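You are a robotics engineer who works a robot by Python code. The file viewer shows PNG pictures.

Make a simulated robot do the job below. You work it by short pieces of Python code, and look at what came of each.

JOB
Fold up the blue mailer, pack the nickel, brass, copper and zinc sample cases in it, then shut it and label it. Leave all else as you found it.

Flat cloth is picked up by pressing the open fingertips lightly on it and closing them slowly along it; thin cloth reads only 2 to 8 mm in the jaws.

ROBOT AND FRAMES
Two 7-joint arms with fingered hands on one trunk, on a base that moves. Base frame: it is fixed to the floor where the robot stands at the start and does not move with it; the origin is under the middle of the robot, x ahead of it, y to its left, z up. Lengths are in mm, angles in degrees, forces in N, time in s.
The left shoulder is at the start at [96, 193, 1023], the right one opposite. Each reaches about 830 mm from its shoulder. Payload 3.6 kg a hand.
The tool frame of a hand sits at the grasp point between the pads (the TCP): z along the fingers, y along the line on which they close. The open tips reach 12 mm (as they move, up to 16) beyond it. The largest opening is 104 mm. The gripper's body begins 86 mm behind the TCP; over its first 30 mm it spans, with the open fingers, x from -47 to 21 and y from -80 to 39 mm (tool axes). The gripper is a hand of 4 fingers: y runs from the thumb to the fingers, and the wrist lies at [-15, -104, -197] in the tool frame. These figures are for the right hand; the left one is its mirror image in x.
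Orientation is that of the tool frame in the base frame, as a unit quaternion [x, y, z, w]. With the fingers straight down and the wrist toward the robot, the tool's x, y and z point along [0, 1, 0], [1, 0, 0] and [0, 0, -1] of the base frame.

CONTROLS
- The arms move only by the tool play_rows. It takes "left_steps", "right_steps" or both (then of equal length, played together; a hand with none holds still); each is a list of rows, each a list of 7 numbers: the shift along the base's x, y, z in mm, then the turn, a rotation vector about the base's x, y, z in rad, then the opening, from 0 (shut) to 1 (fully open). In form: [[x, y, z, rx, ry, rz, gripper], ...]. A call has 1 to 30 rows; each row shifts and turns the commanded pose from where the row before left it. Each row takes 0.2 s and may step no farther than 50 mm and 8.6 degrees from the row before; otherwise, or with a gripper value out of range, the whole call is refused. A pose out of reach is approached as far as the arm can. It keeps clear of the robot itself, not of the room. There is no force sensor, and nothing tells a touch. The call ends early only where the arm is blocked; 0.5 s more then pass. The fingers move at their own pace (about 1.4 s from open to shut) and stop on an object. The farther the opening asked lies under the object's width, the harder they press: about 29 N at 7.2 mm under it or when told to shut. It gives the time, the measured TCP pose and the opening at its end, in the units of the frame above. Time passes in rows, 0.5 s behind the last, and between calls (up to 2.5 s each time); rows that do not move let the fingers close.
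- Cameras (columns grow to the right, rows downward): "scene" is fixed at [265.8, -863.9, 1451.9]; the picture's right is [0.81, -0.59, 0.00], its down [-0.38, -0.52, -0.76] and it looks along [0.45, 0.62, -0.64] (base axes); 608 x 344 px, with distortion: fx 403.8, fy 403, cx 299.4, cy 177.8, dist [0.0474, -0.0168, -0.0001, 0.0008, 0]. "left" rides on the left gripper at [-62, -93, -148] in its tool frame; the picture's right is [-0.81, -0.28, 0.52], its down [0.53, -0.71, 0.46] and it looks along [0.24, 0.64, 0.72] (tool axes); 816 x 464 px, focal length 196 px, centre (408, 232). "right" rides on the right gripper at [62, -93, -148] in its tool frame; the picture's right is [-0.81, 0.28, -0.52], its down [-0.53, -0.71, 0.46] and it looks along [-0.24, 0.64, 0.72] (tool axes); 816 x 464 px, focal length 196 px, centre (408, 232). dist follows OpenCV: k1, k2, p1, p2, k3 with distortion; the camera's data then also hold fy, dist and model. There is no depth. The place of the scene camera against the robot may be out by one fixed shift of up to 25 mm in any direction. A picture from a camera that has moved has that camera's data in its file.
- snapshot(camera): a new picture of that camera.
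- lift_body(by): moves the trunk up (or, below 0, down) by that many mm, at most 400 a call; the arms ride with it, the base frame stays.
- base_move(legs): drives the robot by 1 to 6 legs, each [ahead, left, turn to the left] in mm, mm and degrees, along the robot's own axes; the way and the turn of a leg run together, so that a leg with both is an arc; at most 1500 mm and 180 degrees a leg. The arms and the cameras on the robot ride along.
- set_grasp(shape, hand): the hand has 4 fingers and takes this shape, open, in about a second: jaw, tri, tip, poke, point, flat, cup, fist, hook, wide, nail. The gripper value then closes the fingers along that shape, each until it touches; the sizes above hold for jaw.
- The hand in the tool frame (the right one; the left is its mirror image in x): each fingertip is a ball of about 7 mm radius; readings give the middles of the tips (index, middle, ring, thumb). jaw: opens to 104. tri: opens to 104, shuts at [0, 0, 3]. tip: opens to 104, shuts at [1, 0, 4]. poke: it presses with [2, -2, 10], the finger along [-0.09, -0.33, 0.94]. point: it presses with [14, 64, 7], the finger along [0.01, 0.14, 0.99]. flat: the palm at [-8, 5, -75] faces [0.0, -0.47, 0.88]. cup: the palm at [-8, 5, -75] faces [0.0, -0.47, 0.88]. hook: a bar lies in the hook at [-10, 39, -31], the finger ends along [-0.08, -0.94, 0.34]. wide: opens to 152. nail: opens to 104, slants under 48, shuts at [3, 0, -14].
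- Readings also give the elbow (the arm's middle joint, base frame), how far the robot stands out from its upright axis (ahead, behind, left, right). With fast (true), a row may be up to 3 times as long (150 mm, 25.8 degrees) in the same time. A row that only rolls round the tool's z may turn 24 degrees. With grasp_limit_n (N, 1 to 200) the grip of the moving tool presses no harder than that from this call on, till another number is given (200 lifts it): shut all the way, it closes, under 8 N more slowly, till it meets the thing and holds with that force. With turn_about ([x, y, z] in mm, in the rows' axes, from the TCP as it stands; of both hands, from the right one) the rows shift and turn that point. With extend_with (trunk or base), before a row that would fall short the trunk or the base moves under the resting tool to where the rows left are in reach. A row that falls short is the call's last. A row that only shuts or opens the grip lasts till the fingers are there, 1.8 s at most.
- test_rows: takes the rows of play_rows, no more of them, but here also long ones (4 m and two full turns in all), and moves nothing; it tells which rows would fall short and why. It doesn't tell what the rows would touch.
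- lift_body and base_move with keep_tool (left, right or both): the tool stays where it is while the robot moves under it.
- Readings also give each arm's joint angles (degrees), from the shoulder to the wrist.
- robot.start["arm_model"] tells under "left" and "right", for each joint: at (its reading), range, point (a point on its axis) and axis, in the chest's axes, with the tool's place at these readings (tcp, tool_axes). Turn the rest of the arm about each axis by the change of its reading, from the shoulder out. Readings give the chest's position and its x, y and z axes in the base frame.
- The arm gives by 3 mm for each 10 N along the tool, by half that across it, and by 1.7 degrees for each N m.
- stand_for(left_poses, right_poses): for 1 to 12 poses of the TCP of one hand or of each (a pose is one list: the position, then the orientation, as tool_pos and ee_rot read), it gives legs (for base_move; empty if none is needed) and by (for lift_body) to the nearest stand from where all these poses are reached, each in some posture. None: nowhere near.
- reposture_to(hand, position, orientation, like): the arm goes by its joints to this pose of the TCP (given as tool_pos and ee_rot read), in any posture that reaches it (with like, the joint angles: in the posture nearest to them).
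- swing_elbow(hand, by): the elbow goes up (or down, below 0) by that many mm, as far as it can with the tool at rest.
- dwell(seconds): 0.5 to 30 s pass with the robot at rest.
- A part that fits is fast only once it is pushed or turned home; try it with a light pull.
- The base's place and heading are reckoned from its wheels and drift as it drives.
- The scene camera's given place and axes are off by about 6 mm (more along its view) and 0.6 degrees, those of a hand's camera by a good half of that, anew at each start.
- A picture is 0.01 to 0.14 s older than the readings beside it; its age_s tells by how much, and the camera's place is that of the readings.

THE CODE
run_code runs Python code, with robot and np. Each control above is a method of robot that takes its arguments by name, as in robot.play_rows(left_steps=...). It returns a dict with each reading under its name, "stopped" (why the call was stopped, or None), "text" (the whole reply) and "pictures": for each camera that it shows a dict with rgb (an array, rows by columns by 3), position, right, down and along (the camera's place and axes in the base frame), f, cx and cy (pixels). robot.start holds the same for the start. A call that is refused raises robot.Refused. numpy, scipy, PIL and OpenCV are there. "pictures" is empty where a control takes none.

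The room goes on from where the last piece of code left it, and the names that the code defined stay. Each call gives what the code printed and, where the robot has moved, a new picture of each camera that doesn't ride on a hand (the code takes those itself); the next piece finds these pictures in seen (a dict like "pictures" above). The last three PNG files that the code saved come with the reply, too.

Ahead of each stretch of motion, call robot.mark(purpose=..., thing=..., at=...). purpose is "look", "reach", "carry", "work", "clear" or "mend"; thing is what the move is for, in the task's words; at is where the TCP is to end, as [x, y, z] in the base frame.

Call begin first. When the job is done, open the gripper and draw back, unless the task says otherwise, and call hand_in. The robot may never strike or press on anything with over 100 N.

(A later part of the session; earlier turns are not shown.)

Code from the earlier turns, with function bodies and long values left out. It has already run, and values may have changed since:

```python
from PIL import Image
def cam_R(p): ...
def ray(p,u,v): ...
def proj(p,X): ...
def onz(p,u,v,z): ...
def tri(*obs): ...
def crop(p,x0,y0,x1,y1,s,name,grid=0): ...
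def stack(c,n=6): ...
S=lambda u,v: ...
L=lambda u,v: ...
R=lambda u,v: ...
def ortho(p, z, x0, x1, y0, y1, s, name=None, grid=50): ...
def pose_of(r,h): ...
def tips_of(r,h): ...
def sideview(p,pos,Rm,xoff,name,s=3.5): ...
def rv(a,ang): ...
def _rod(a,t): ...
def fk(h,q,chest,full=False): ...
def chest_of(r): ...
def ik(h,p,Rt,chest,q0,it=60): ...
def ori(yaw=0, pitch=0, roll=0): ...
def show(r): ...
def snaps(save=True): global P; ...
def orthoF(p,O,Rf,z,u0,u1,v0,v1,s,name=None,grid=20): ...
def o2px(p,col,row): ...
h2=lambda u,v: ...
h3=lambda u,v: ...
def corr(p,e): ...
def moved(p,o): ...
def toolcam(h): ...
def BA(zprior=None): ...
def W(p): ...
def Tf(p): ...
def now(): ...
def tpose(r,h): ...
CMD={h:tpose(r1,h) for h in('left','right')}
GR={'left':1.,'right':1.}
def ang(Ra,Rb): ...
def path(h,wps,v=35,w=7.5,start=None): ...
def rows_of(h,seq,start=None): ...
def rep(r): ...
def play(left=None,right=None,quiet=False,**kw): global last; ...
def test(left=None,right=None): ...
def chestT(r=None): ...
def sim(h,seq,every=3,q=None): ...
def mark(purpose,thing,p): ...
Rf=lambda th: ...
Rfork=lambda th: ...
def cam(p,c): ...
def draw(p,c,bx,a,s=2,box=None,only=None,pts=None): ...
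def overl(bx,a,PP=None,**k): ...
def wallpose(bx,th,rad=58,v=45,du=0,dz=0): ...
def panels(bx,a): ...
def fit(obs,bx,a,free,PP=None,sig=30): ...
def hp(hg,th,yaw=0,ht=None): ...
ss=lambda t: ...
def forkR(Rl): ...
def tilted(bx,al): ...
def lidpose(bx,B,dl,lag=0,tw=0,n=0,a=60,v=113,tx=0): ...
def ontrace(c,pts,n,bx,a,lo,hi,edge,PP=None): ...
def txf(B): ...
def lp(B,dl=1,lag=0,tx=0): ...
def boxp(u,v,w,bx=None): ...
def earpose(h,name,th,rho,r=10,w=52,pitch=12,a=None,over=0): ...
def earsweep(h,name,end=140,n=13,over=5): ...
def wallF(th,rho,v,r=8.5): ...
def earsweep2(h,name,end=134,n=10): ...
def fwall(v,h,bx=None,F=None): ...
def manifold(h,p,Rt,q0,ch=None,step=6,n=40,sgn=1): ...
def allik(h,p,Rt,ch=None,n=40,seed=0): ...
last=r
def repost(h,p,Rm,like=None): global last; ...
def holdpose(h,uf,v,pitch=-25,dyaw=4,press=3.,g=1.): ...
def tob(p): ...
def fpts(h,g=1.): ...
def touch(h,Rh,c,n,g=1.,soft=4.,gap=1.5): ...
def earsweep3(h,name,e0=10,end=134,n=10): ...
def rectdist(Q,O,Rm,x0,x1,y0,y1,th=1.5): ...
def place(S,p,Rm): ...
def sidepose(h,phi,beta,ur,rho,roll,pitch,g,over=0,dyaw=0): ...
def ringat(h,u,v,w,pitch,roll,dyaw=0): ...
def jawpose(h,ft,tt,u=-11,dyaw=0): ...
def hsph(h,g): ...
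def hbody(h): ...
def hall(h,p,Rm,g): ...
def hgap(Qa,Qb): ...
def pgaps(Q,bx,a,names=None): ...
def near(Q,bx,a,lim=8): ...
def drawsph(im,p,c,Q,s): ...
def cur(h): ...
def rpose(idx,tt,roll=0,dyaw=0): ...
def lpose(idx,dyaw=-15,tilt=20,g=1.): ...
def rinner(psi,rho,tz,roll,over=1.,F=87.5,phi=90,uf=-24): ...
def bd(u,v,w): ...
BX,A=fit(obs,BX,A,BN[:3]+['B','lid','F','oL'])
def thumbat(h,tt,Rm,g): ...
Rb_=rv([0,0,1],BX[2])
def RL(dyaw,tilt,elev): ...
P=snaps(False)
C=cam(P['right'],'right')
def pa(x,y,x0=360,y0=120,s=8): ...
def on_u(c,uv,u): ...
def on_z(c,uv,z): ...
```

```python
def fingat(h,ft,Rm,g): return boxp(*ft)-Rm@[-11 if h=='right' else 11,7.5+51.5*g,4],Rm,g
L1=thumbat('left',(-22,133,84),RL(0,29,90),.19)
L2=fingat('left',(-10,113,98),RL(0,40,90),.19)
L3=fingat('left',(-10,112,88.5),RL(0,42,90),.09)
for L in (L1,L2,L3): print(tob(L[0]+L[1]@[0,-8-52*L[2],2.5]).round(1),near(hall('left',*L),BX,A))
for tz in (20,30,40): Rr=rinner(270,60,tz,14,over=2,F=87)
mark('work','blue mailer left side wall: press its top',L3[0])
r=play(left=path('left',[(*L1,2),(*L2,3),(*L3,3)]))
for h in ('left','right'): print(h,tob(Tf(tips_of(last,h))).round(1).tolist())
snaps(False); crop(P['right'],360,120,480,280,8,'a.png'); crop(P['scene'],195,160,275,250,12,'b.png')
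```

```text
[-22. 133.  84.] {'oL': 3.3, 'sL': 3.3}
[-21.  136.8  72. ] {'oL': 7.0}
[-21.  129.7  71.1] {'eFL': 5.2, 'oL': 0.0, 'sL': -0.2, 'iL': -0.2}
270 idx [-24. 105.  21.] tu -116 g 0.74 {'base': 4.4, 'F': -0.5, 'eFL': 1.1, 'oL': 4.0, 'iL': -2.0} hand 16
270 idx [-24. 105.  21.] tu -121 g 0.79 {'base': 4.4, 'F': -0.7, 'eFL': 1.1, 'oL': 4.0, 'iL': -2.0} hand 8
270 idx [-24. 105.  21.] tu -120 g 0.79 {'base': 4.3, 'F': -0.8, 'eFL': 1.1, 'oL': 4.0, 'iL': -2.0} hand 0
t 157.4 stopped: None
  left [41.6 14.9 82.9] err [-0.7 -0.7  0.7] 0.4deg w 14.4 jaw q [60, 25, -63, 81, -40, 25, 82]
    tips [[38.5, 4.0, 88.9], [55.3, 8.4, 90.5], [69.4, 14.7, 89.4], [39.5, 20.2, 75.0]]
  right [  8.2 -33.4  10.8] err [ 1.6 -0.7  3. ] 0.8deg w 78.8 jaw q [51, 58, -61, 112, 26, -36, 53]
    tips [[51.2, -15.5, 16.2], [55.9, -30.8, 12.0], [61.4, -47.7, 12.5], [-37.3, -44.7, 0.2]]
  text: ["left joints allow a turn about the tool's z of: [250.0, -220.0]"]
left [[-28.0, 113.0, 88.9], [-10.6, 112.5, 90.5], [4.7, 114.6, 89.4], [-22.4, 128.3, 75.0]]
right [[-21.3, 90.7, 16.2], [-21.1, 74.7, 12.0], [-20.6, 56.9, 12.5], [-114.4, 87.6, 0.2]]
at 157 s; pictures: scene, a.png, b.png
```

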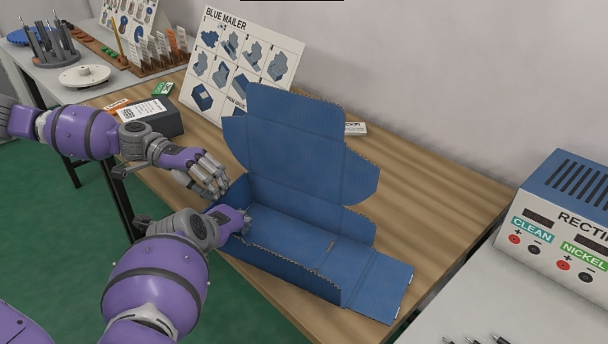

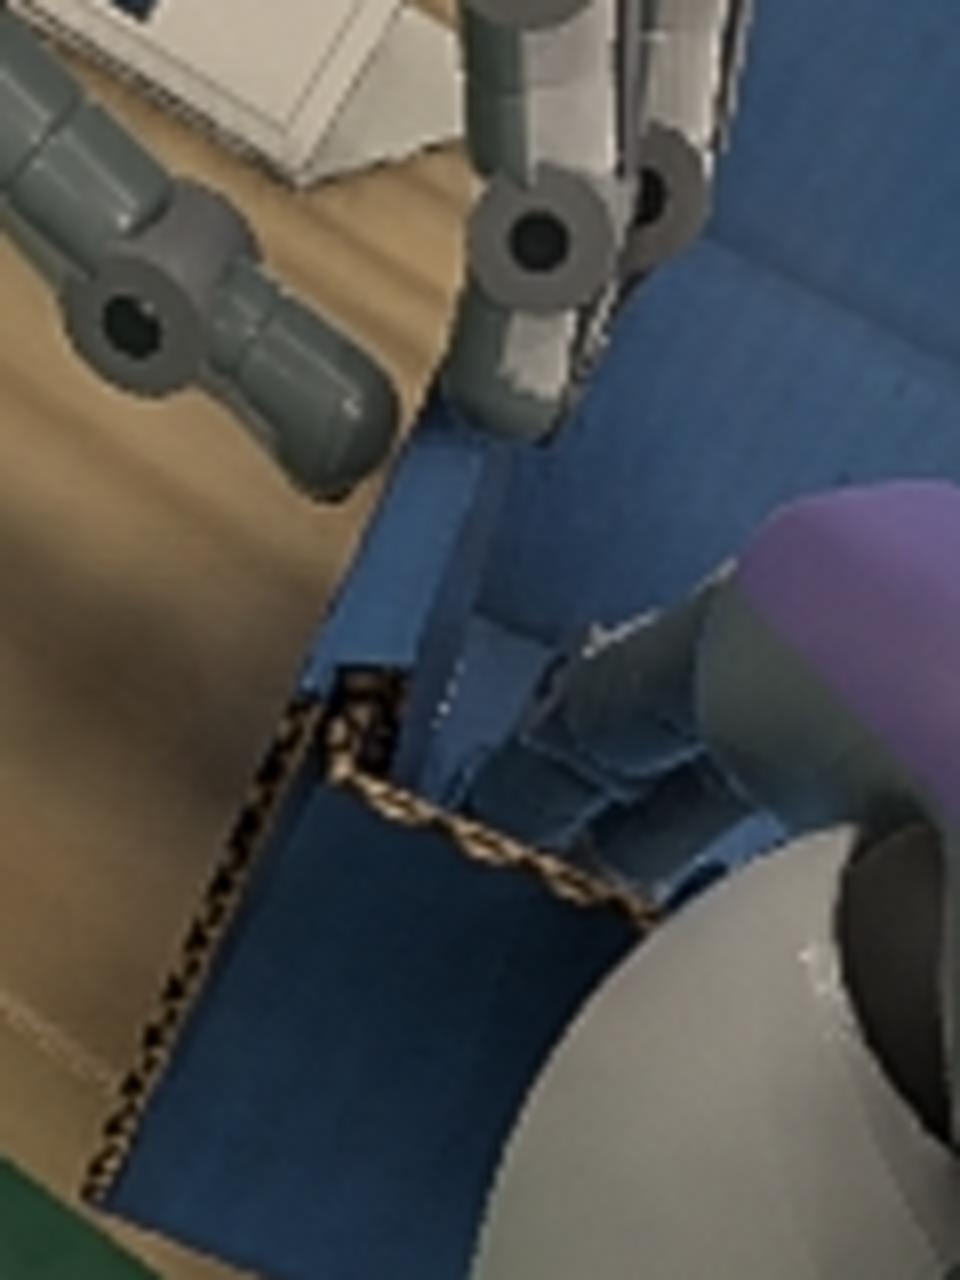

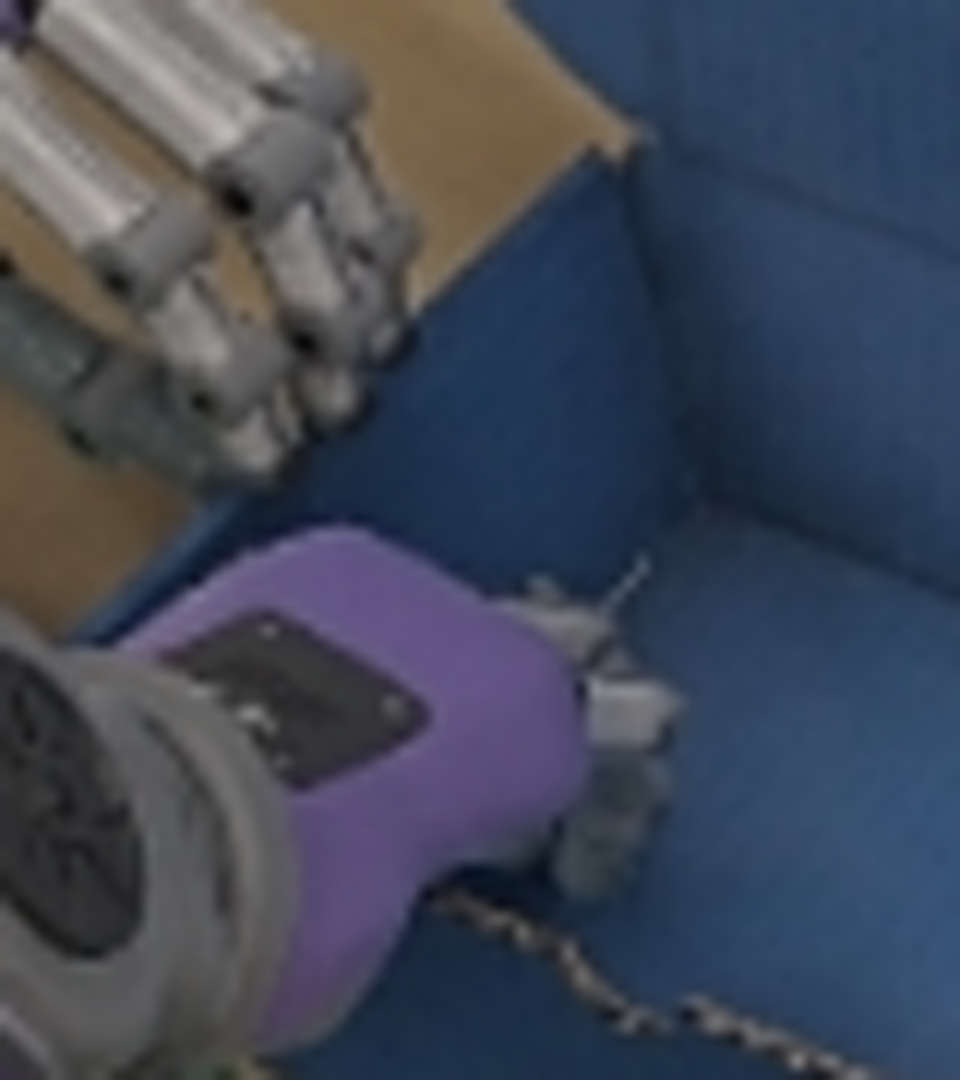

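```python
Rr=rinner(270,61,16,14,over=2.5,F=87)
L4=fingat('left',(-10,111,86),RL(0,43,90),.06)
L5=fingat('left',(-10,110.5,81),RL(0,44,90),.06)
Rup=(CMD['right'][0]+[0,0,7],CMD['right'][1],GR['right'])
mark('work','blue mailer left inner wall: press its tabs home',Rr[0])
r=play(left=path('left',[(*L4,2),(*L4,4),(*L5,3)]),right=path('right',[(*Rup,2),(*Rr,4),(*Rr,3)]))
for h in ('left','right'): print(h,tob(Tf(tips_of(last,h))).round(1).tolist())
snaps(False); crop(P['right'],360,120,480,280,8,'a.png'); crop(P['scene'],195,160,275,250,12,'b.png')
```

```text
270 idx [-24. 105.  20.] tu -115 g 0.73 {'base': 3.4, 'F': -0.4, 'eFL': 0.6, 'oL': 3.5, 'iL': -2.5} hand 8
t 159.8 stopped: None
  left [42.6 15.  83.3] err [-0.4  1.6  7.1] 0.5deg w 8.7 jaw q [62, 26, -66, 82, -41, 22, 85]
    tips [[39.4, 4.4, 87.9], [56.7, 7.7, 88.3], [71.0, 16.8, 87.8], [41.4, 18.6, 77.5]]
  right [  3.6 -22.7  18.6] err [ 0.6 -2.1 -0.8] 0.4deg w 73.3 jaw q [57, 56, -63, 112, 37, -41, 48]
    tips [[45.3, -4.6, 17.7], [48.4, -19.3, 14.6], [54.6, -36.8, 14.7], [-41.0, -34.8, 13.4]]
  text: ["left joints allow a turn about the tool's z of: [250.0, -220.0]", "right joints allow a turn about the tool's z of: [140.0, -20.0]"]
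left [[-27.0, 113.1, 87.9], [-9.5, 111.4, 88.3], [6.8, 116.1, 87.8], [-21.1, 126.2, 77.5]]
right [[-23.9, 102.9, 17.7], [-25.1, 87.9, 14.6], [-24.0, 69.3, 14.7], [-115.2, 98.2, 13.4]]
at 160 s; pictures: scene, a.png, b.png
```

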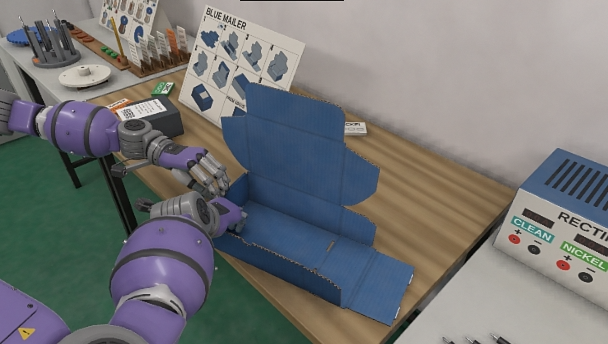

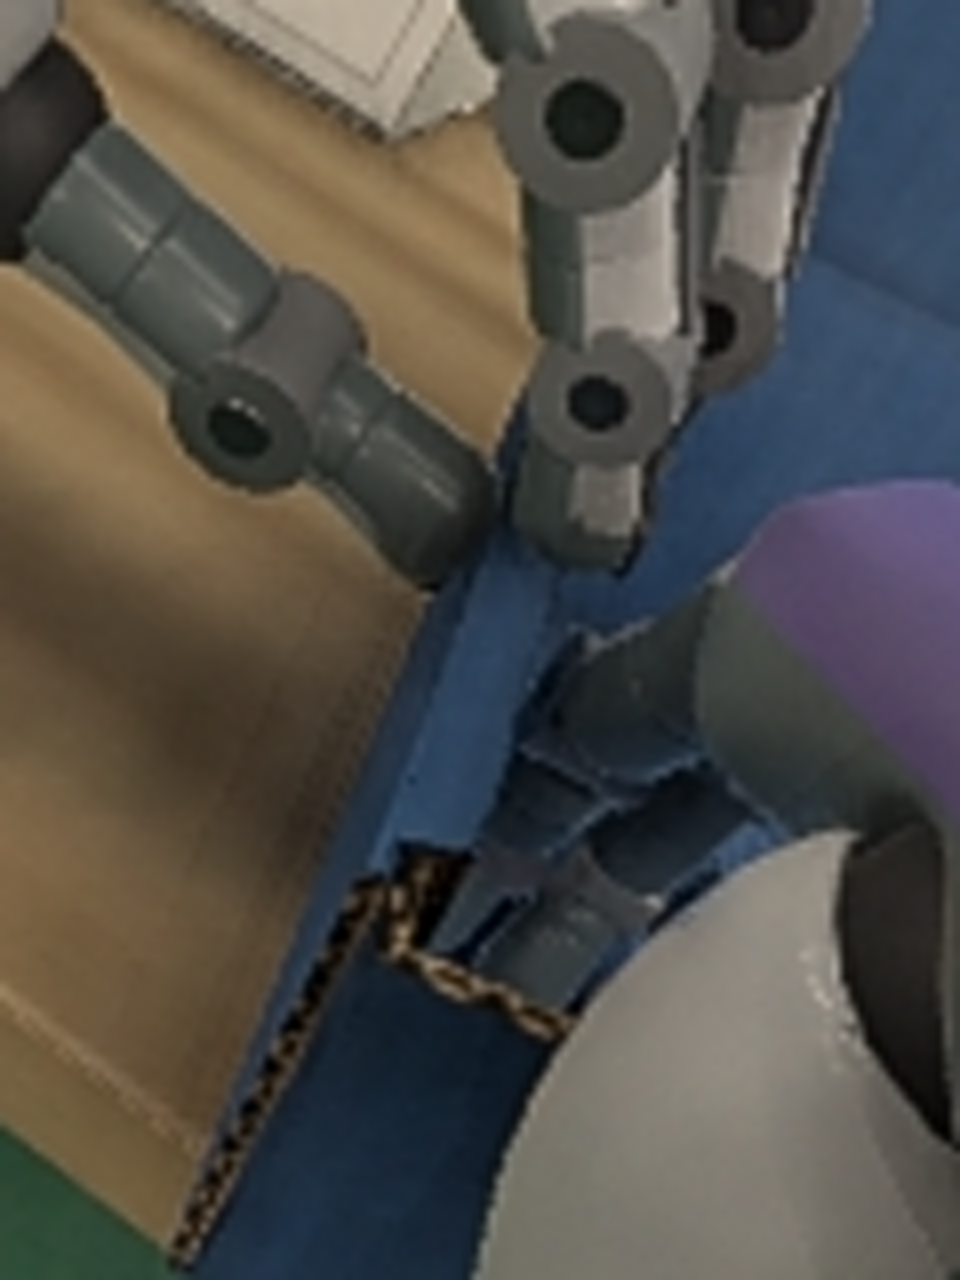

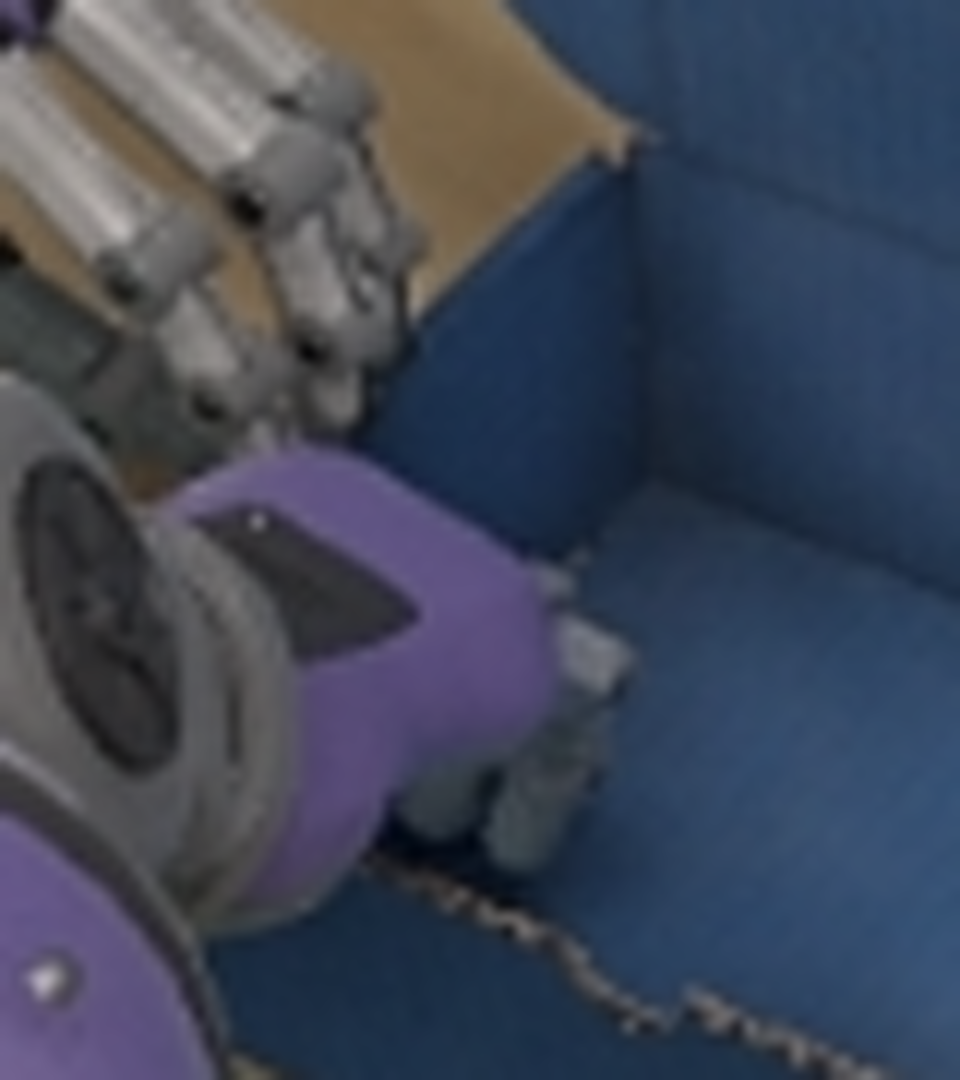

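```python
print(last['text'])
C=cam(P['right'],'right')
for nm,q,u in [('spine out',(400,843),-73.5),('spine in',(474,852),-73.5),('outer top out',(360,880),-77),('outer top in',(388,880),-77),('outer bottom',(178,1262),-77)]:
    print(nm,on_u(C,pa(*q),u))
crop(P['scene'],215,190,265,235,20,'b.png')
Image.fromarray(P['left']['rgb']).resize((1632,928),Image.LANCZOS).save('l.png')
```

```text
clock: 159.8
left_tool_pos: [484.9, -263.8, 882.7]
left_ee_rot: [0.897, 0.2, 0.085, 0.385]
left_gripper_width: 8.7
left_shape: jaw
left_fingertips: [[-6.1, 9.7, 3.5], [11.4, 11.2, 4.5], [27.7, 7.6, 1.4], [-0.2, -6.8, 1.2]]
left_joint angles: [62.4, 25.9, -65.9, 82.4, -41.0, 22.5, 84.6]
left_elbow: [184.1, 113.7, 1003.9]
right_tool_pos: [452.0, -306.9, 818.0]
right_ee_rot: [0.537, 0.835, 0.085, -0.087]
right_gripper_width: 73.3
right_shape: jaw
right_fingertips: [[5.4, 44.9, 4.5], [-9.9, 43.8, 3.9], [-27.9, 45.1, -0.5], [-0.4, -46.4, 2.9]]
right_joint angles: [57.1, 56.3, -63.3, 111.6, 37.0, -41.1, 48.2]
right_elbow: [206.7, -636.5, 1068.9]
left joints allow a turn about the tool's z of: [250.0, -220.0]
right joints allow a turn about the tool's z of: [140.0, -20.0]
trunk travel left (down, up): [-451.0, 85.0]
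robot x, y, heading: [-21.1, -221.9, 7.4]
stands out: [541.0, 260.0, 382.0, 512.0]
chest position: [13.8, -218.9, 1228.3]
chest axes: [[0.9121, 0.1189, -0.3923], [-0.1293, 0.9916, -0.0002], [0.389, 0.0509, 0.9198]]
spine out [-73.5 117.2  81.1]
spine in [-73.5 111.2  83.7]
outer top out [-77.  119.   78.6]
outer top in [-77.  116.9  80. ]
outer bottom [-77.  117.6   5. ]
at 160 s; pictures: b.png, l.png
```

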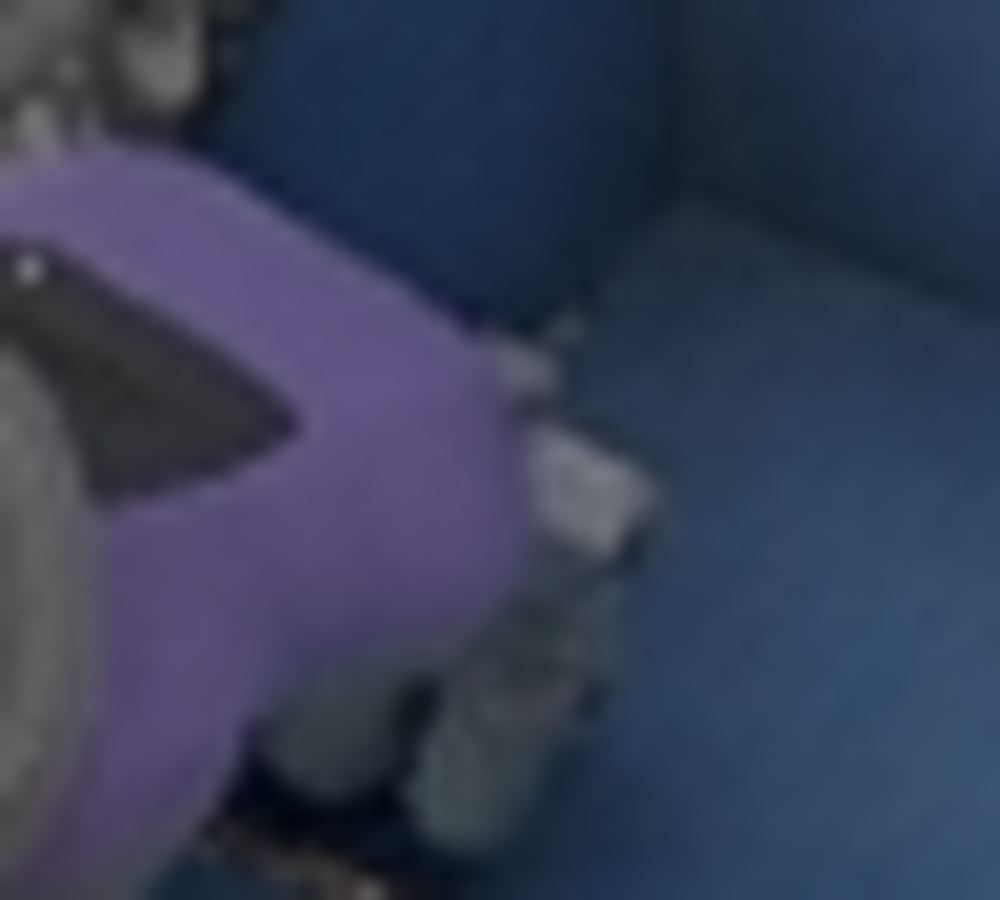

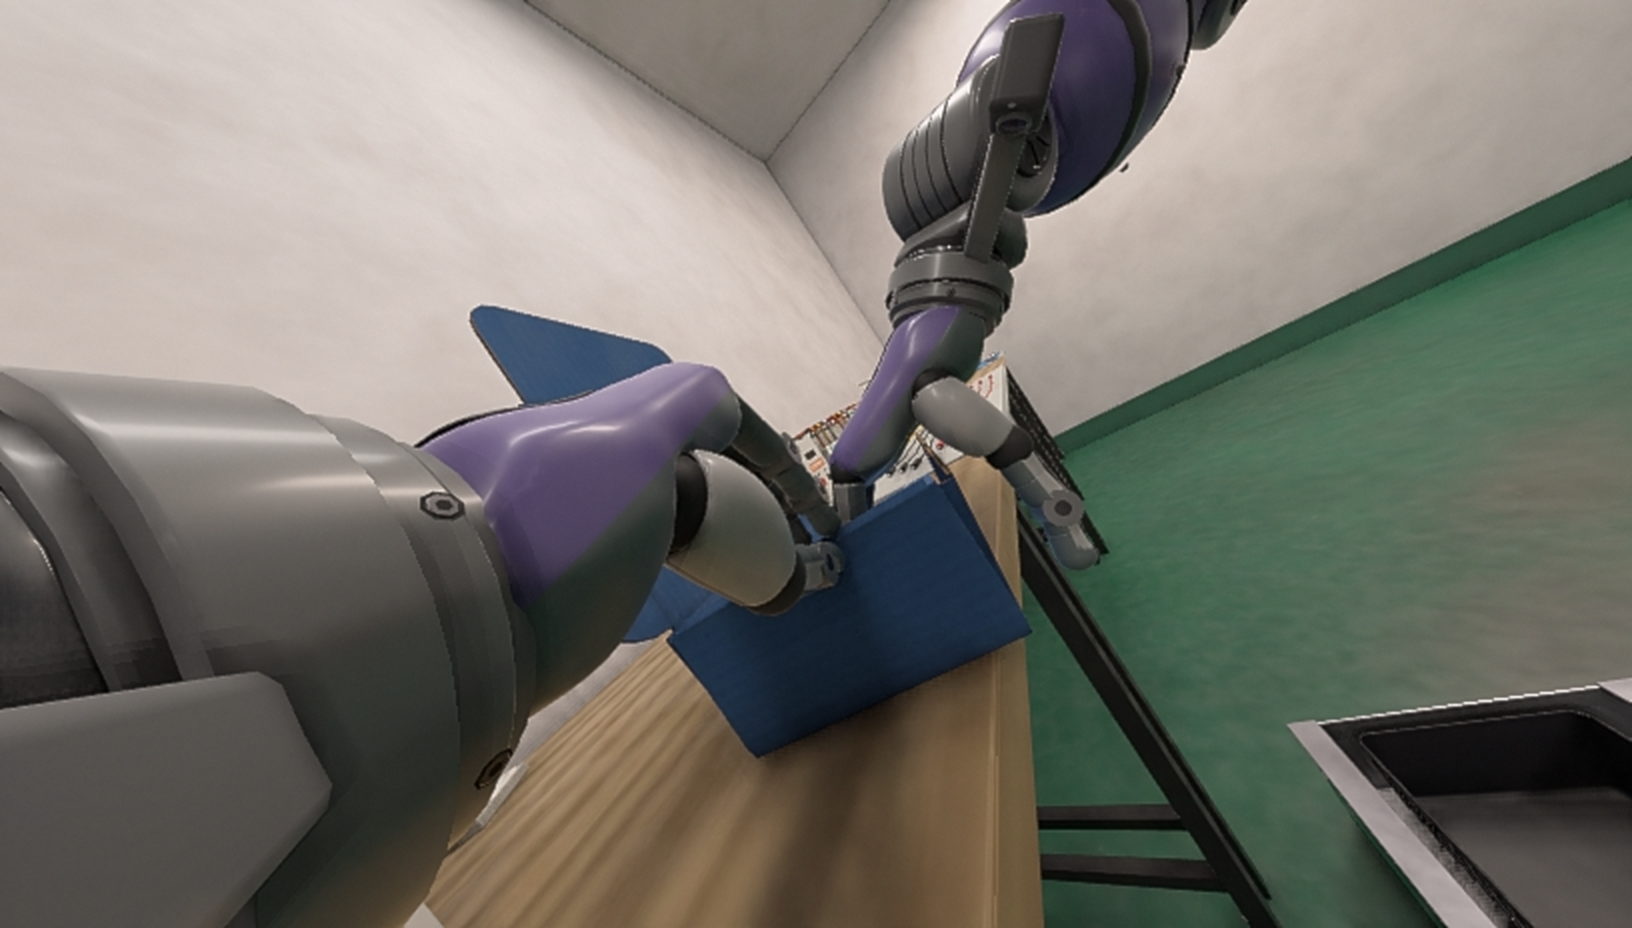

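```python
def tipsb():
    for h in ('left','right'):
        p,Rm=tpose(last,h); print(' ',h,'err',tob(p-CMD[h][0]+boxp(0,0,0)).round(1),'w',last[h+'_gripper_width'],tob(Tf(tips_of(last,h))).round(1).tolist())
    ex=[l for l in last['text'].split('\n') if not l.startswith(('clock','left_','right_','trunk','robot x','stands','chest','left joints','right joints'))]
    print('  t',last['clock'],last['stopped'],ex)
R2=(Rr[0]+bd(0,4,1.5),Rr[1],Rr[2])
r=play(right=path('right',[(*R2,3)]),quiet=True); tipsb()
snaps(False); crop(P['right'],360,140,480,300,8,'a.png'); crop(P['scene'],195,160,275,250,12,'b.png')
```

```text
left err [0.2 1.5 7.1] w 8.9 [[-26.9, 113.0, 87.9], [-9.4, 111.2, 88.3], [6.9, 116.0, 87.8], [-21.0, 126.0, 77.5]]
  right err [-0.7 -3.3 -0. ] w 74.3 [[-24.6, 105.0, 20.3], [-25.9, 90.6, 16.9], [-24.9, 72.0, 17.0], [-115.9, 101.3, 15.8]]
  t 160.7 None []
at 161 s; pictures: scene, a.png, b.png
```

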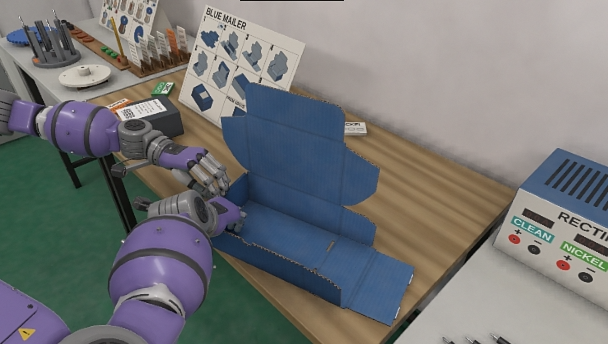

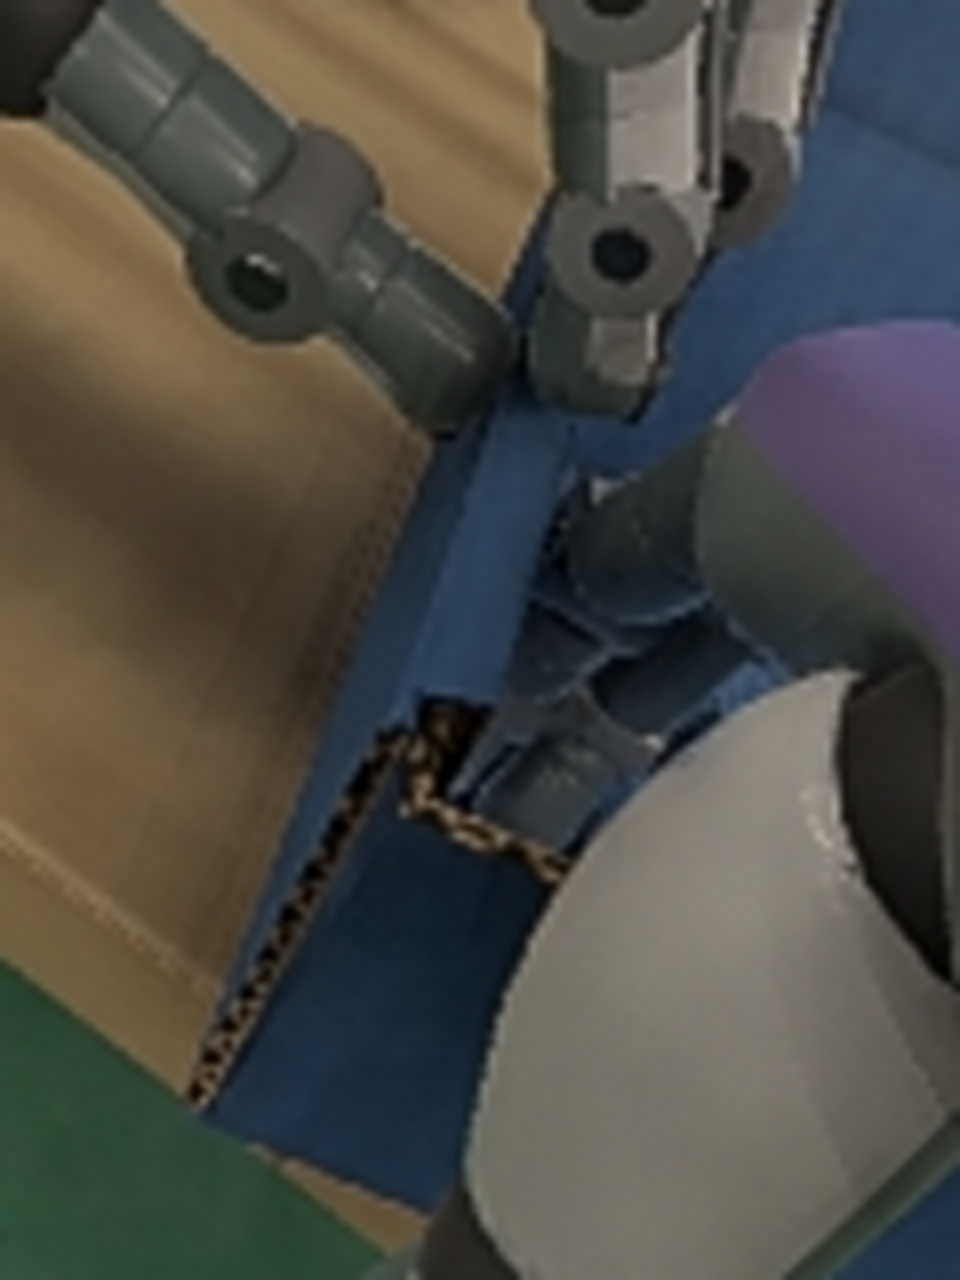

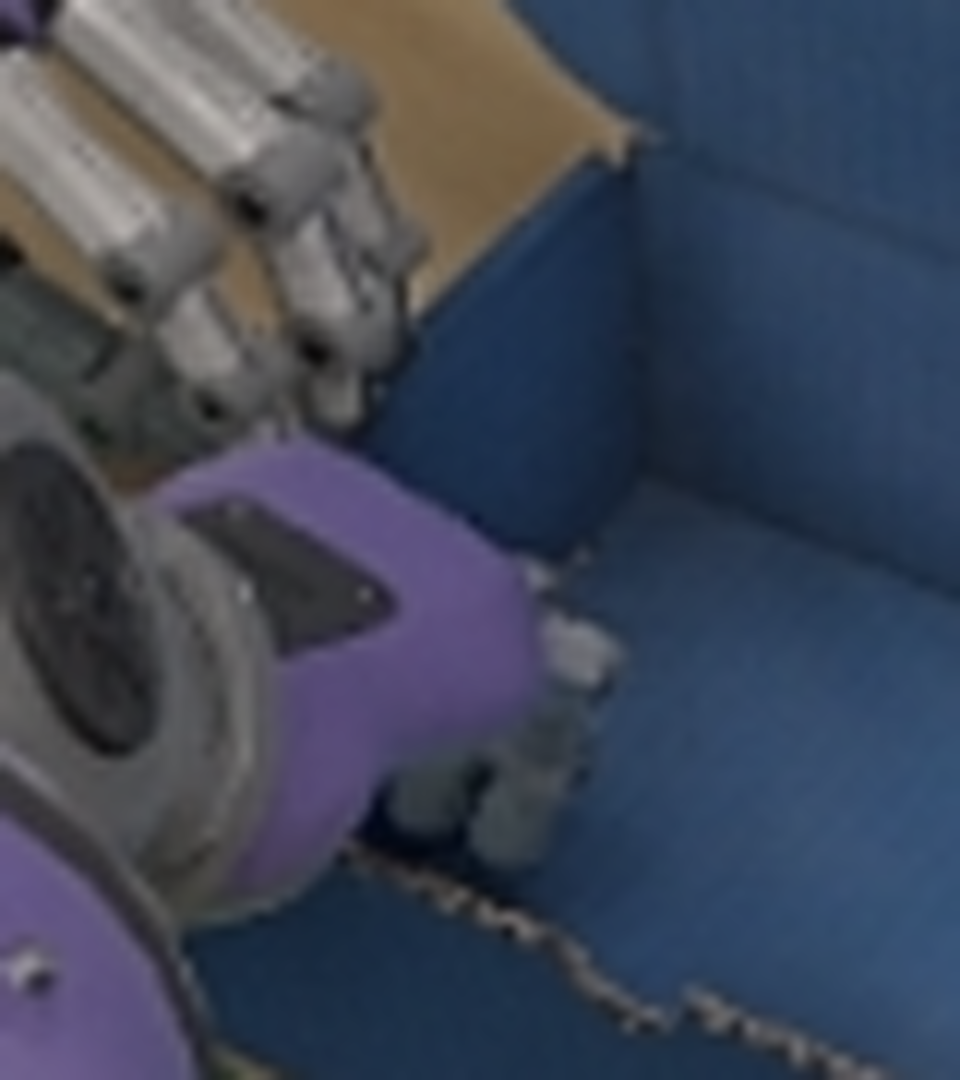

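```python
L6=fingat('left',(-10,111.5,81),RL(0,46,90),.17)
r=play(left=path('left',[(*L6,4)]),quiet=True); tipsb(); print(last['left_fingertips'])
snaps(False); crop(P['right'],360,140,480,300,8,'a.png'); crop(P['scene'],195,160,275,250,12,'b.png')
```

```text
left err [0.1 1.  5.3] w 18.1 [[-26.9, 112.2, 87.1], [-10.1, 112.3, 86.6], [7.7, 118.0, 87.1], [-20.7, 134.7, 69.2]]
  right err [-0.9 -3.8  0.6] w 74.9 [[-24.9, 105.5, 21.1], [-26.0, 89.9, 17.6], [-25.2, 71.3, 17.7], [-116.0, 101.0, 16.3]]
  t 161.9 None []
[[-6.0, 17.0, 3.9], [10.8, 16.5, 4.3], [28.6, 12.7, 0.1], [0.1, -11.6, 0.7]]
at 162 s; pictures: scene, a.png, b.png
```

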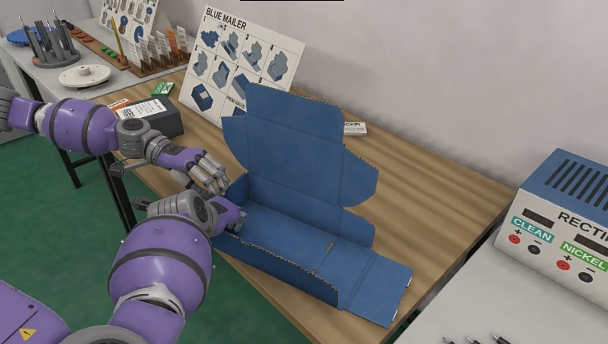

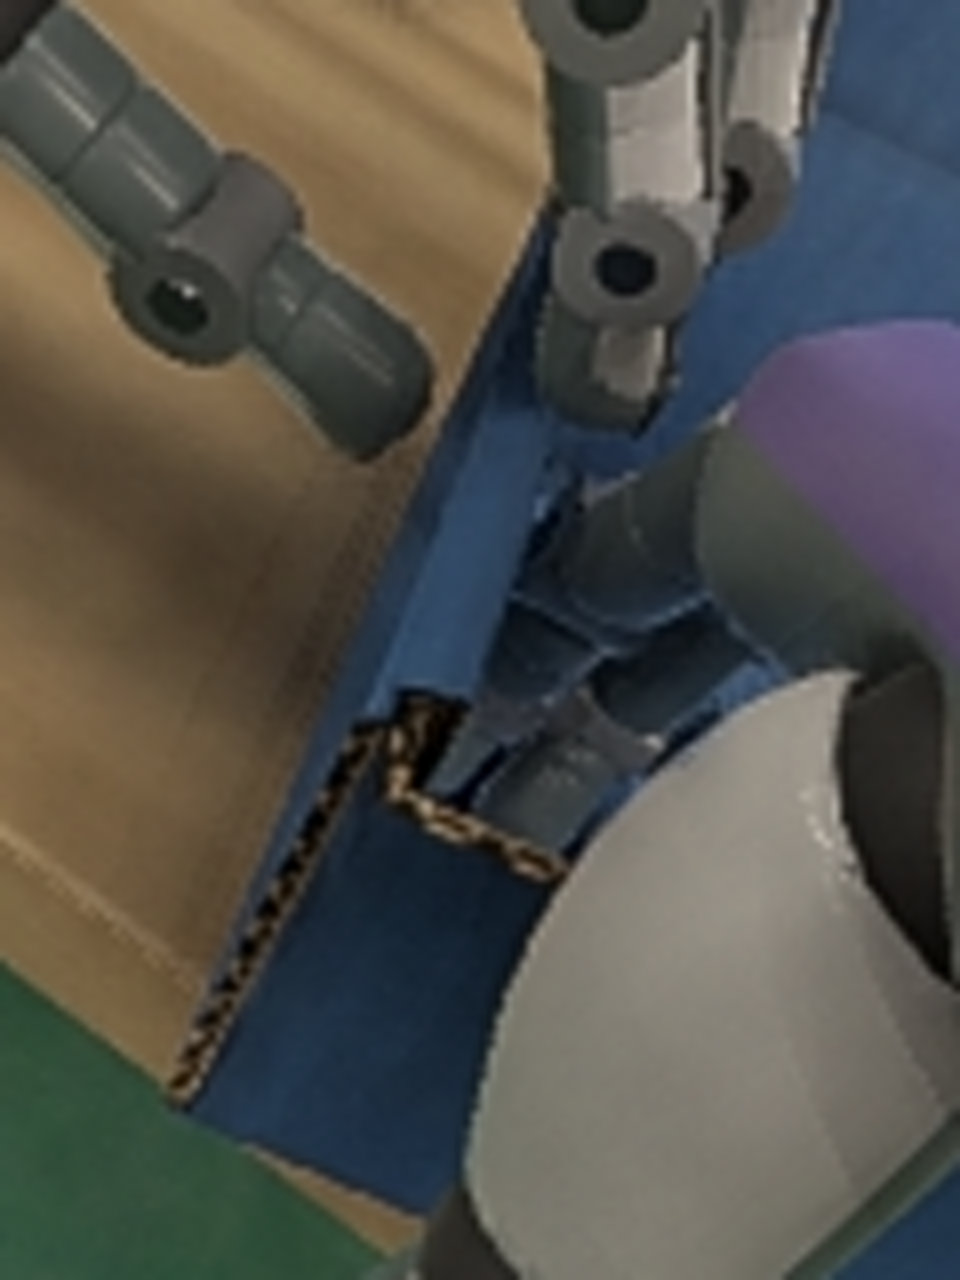

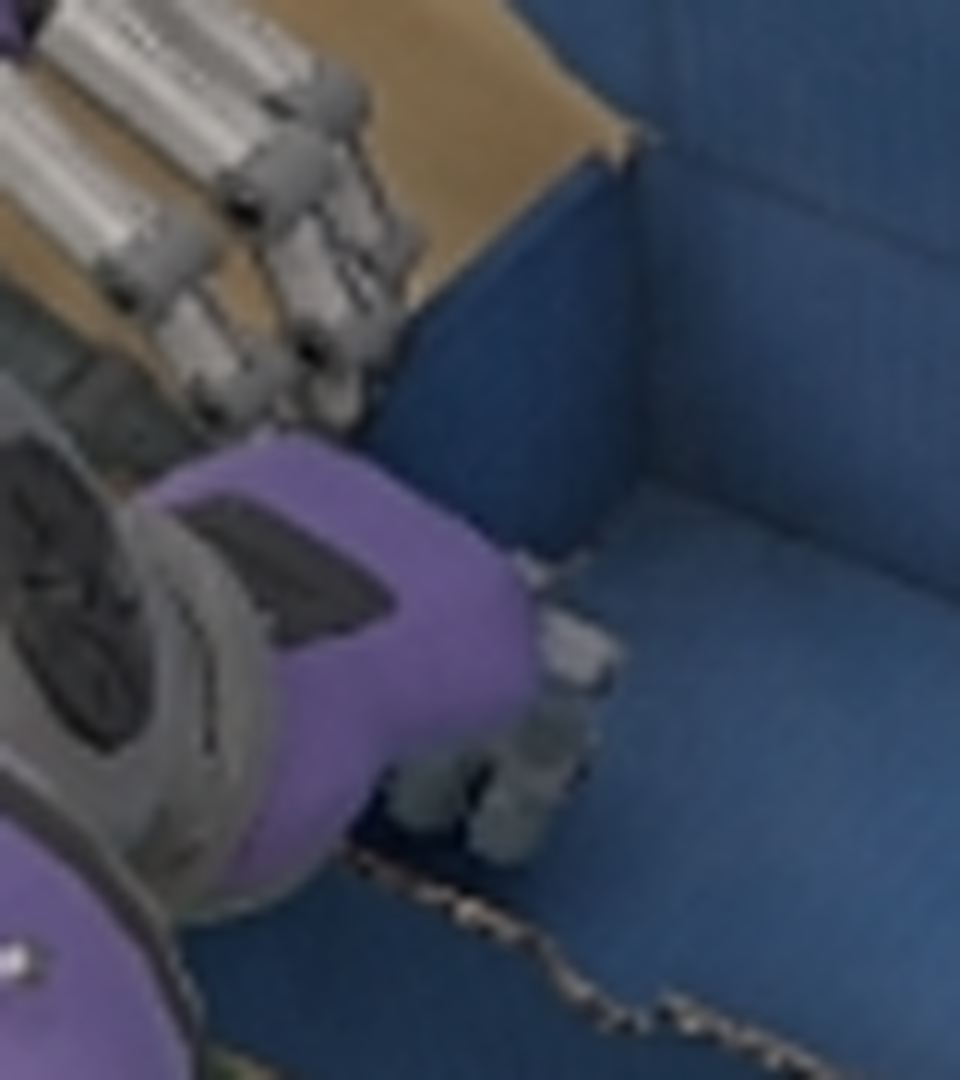

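```python
R3=(Rr[0]+bd(0,-14,2),Rr[1],Rr[2])
L7=fingat('left',(-10,113,82),RL(0,46,90),.12)
r=play(left=path('left',[(*L7,2)]),right=path('right',[(*R3,4)]),quiet=True); tipsb(); print(last['left_fingertips'])
snaps(False); crop(P['right'],360,140,480,300,8,'a.png'); crop(P['scene'],195,160,275,250,12,'b.png')
```

```text
left err [ 0.2 -1.6  3.3] w 18.6 [[-27.9, 109.8, 88.1], [-9.5, 109.7, 88.1], [6.0, 115.3, 86.9], [-21.7, 129.5, 72.1]]
  right err [ 0.7 -0.1 -0.5] w 73.3 [[-23.4, 91.8, 20.5], [-24.3, 76.1, 16.9], [-23.2, 57.6, 17.0], [-114.5, 86.1, 15.7]]
  t 163.1 None []
[[-7.0, 16.7, 3.3], [11.4, 16.7, 3.5], [26.9, 11.8, 0.4], [-0.9, -8.6, 0.8]]
at 163 s; pictures: scene, a.png, b.png
```

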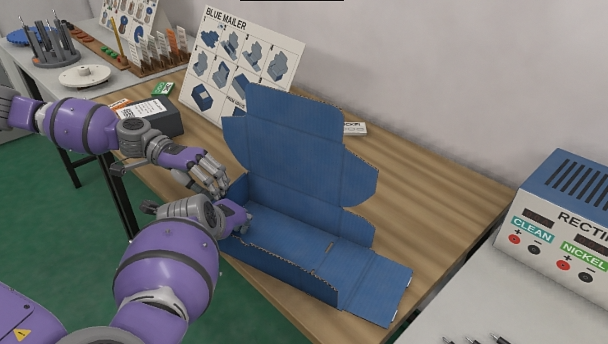

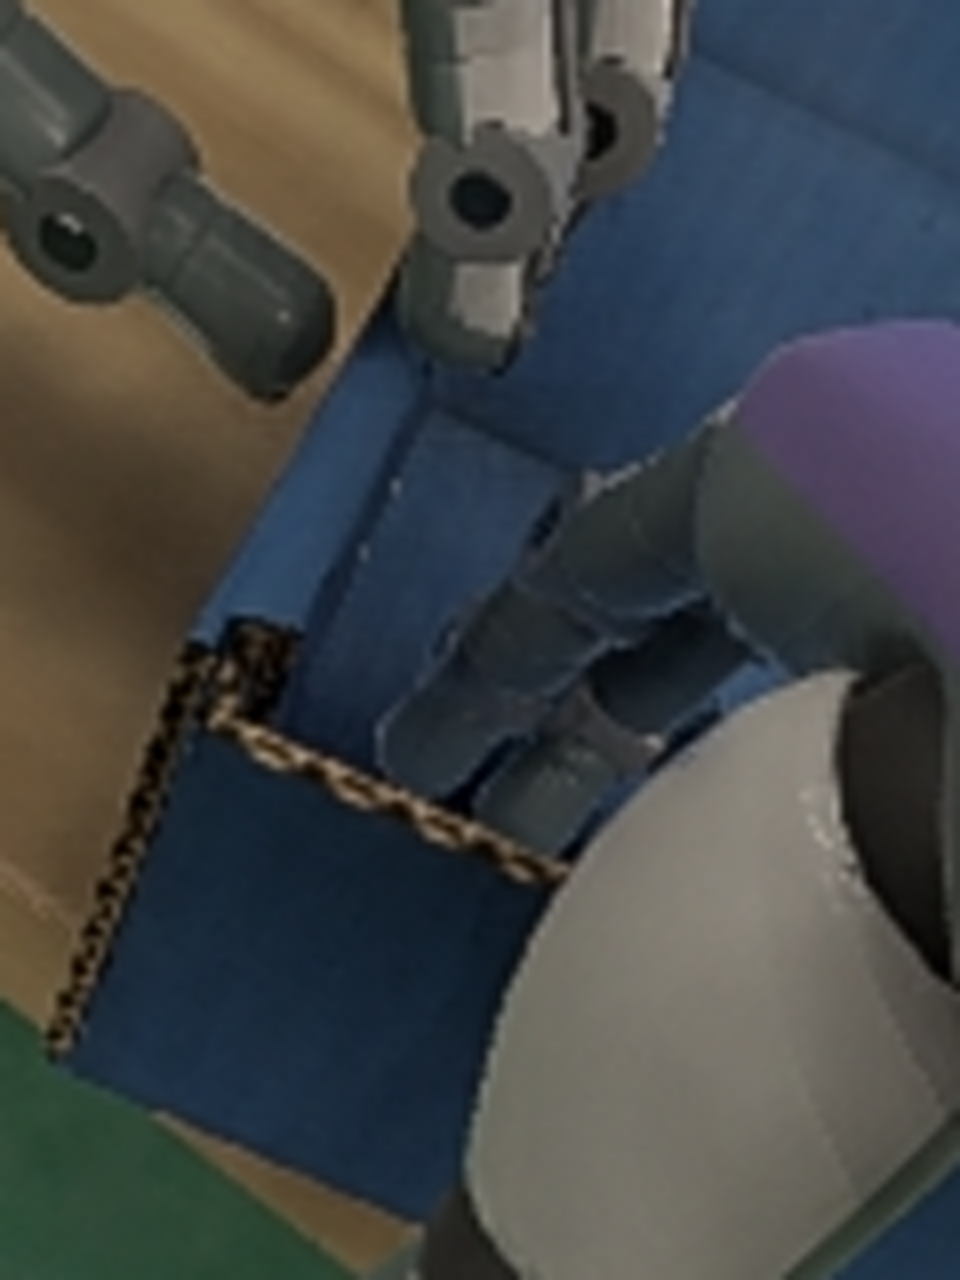

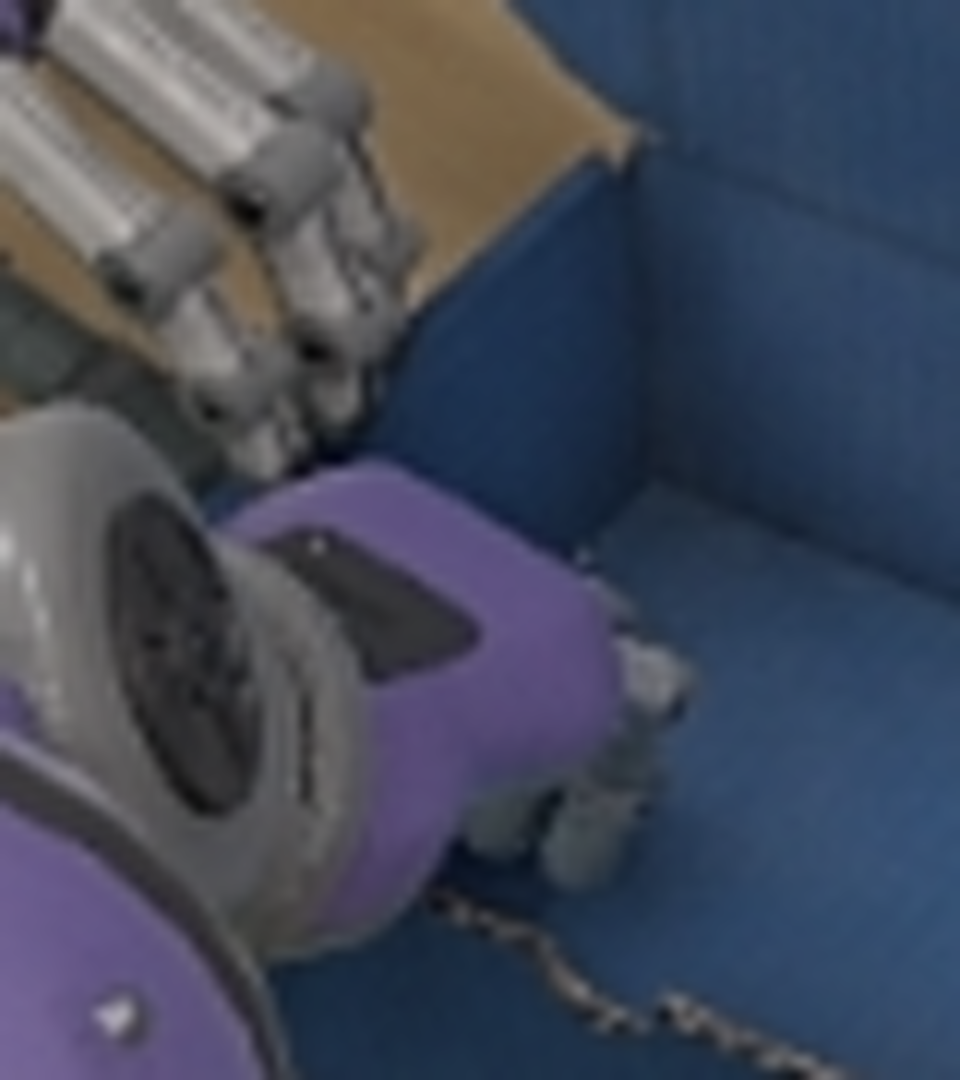

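```python
L8=fingat('left',(-10,112,98),RL(0,46,90),.16)
mark('clear','blue mailer left side wall',L8[0])
r=play(left=path('left',[(*L8,3)]),quiet=True); tipsb(); print(last['left_fingertips'])
snaps(False); crop(P['right'],360,140,480,300,8,'a.png'); crop(P['scene'],195,160,275,250,12,'b.png')
```

```text
left err [-1.1 -0.  -0.4] w 15.3 [[-28.0, 112.4, 97.5], [-10.9, 112.0, 97.5], [5.3, 114.5, 100.6], [-22.5, 135.7, 76.6]]
  right err [ 0.9 -0.4 -0.8] w 73.4 [[-23.2, 91.4, 20.1], [-24.1, 75.8, 16.6], [-23.1, 57.2, 16.7], [-114.3, 85.9, 15.4]]
  t 164.3 None []
[[-5.9, 15.4, 3.9], [11.2, 15.6, 4.1], [27.4, 16.0, 0.2], [-0.5, -15.9, 2.5]]
at 164 s; pictures: scene, a.png, b.png
```

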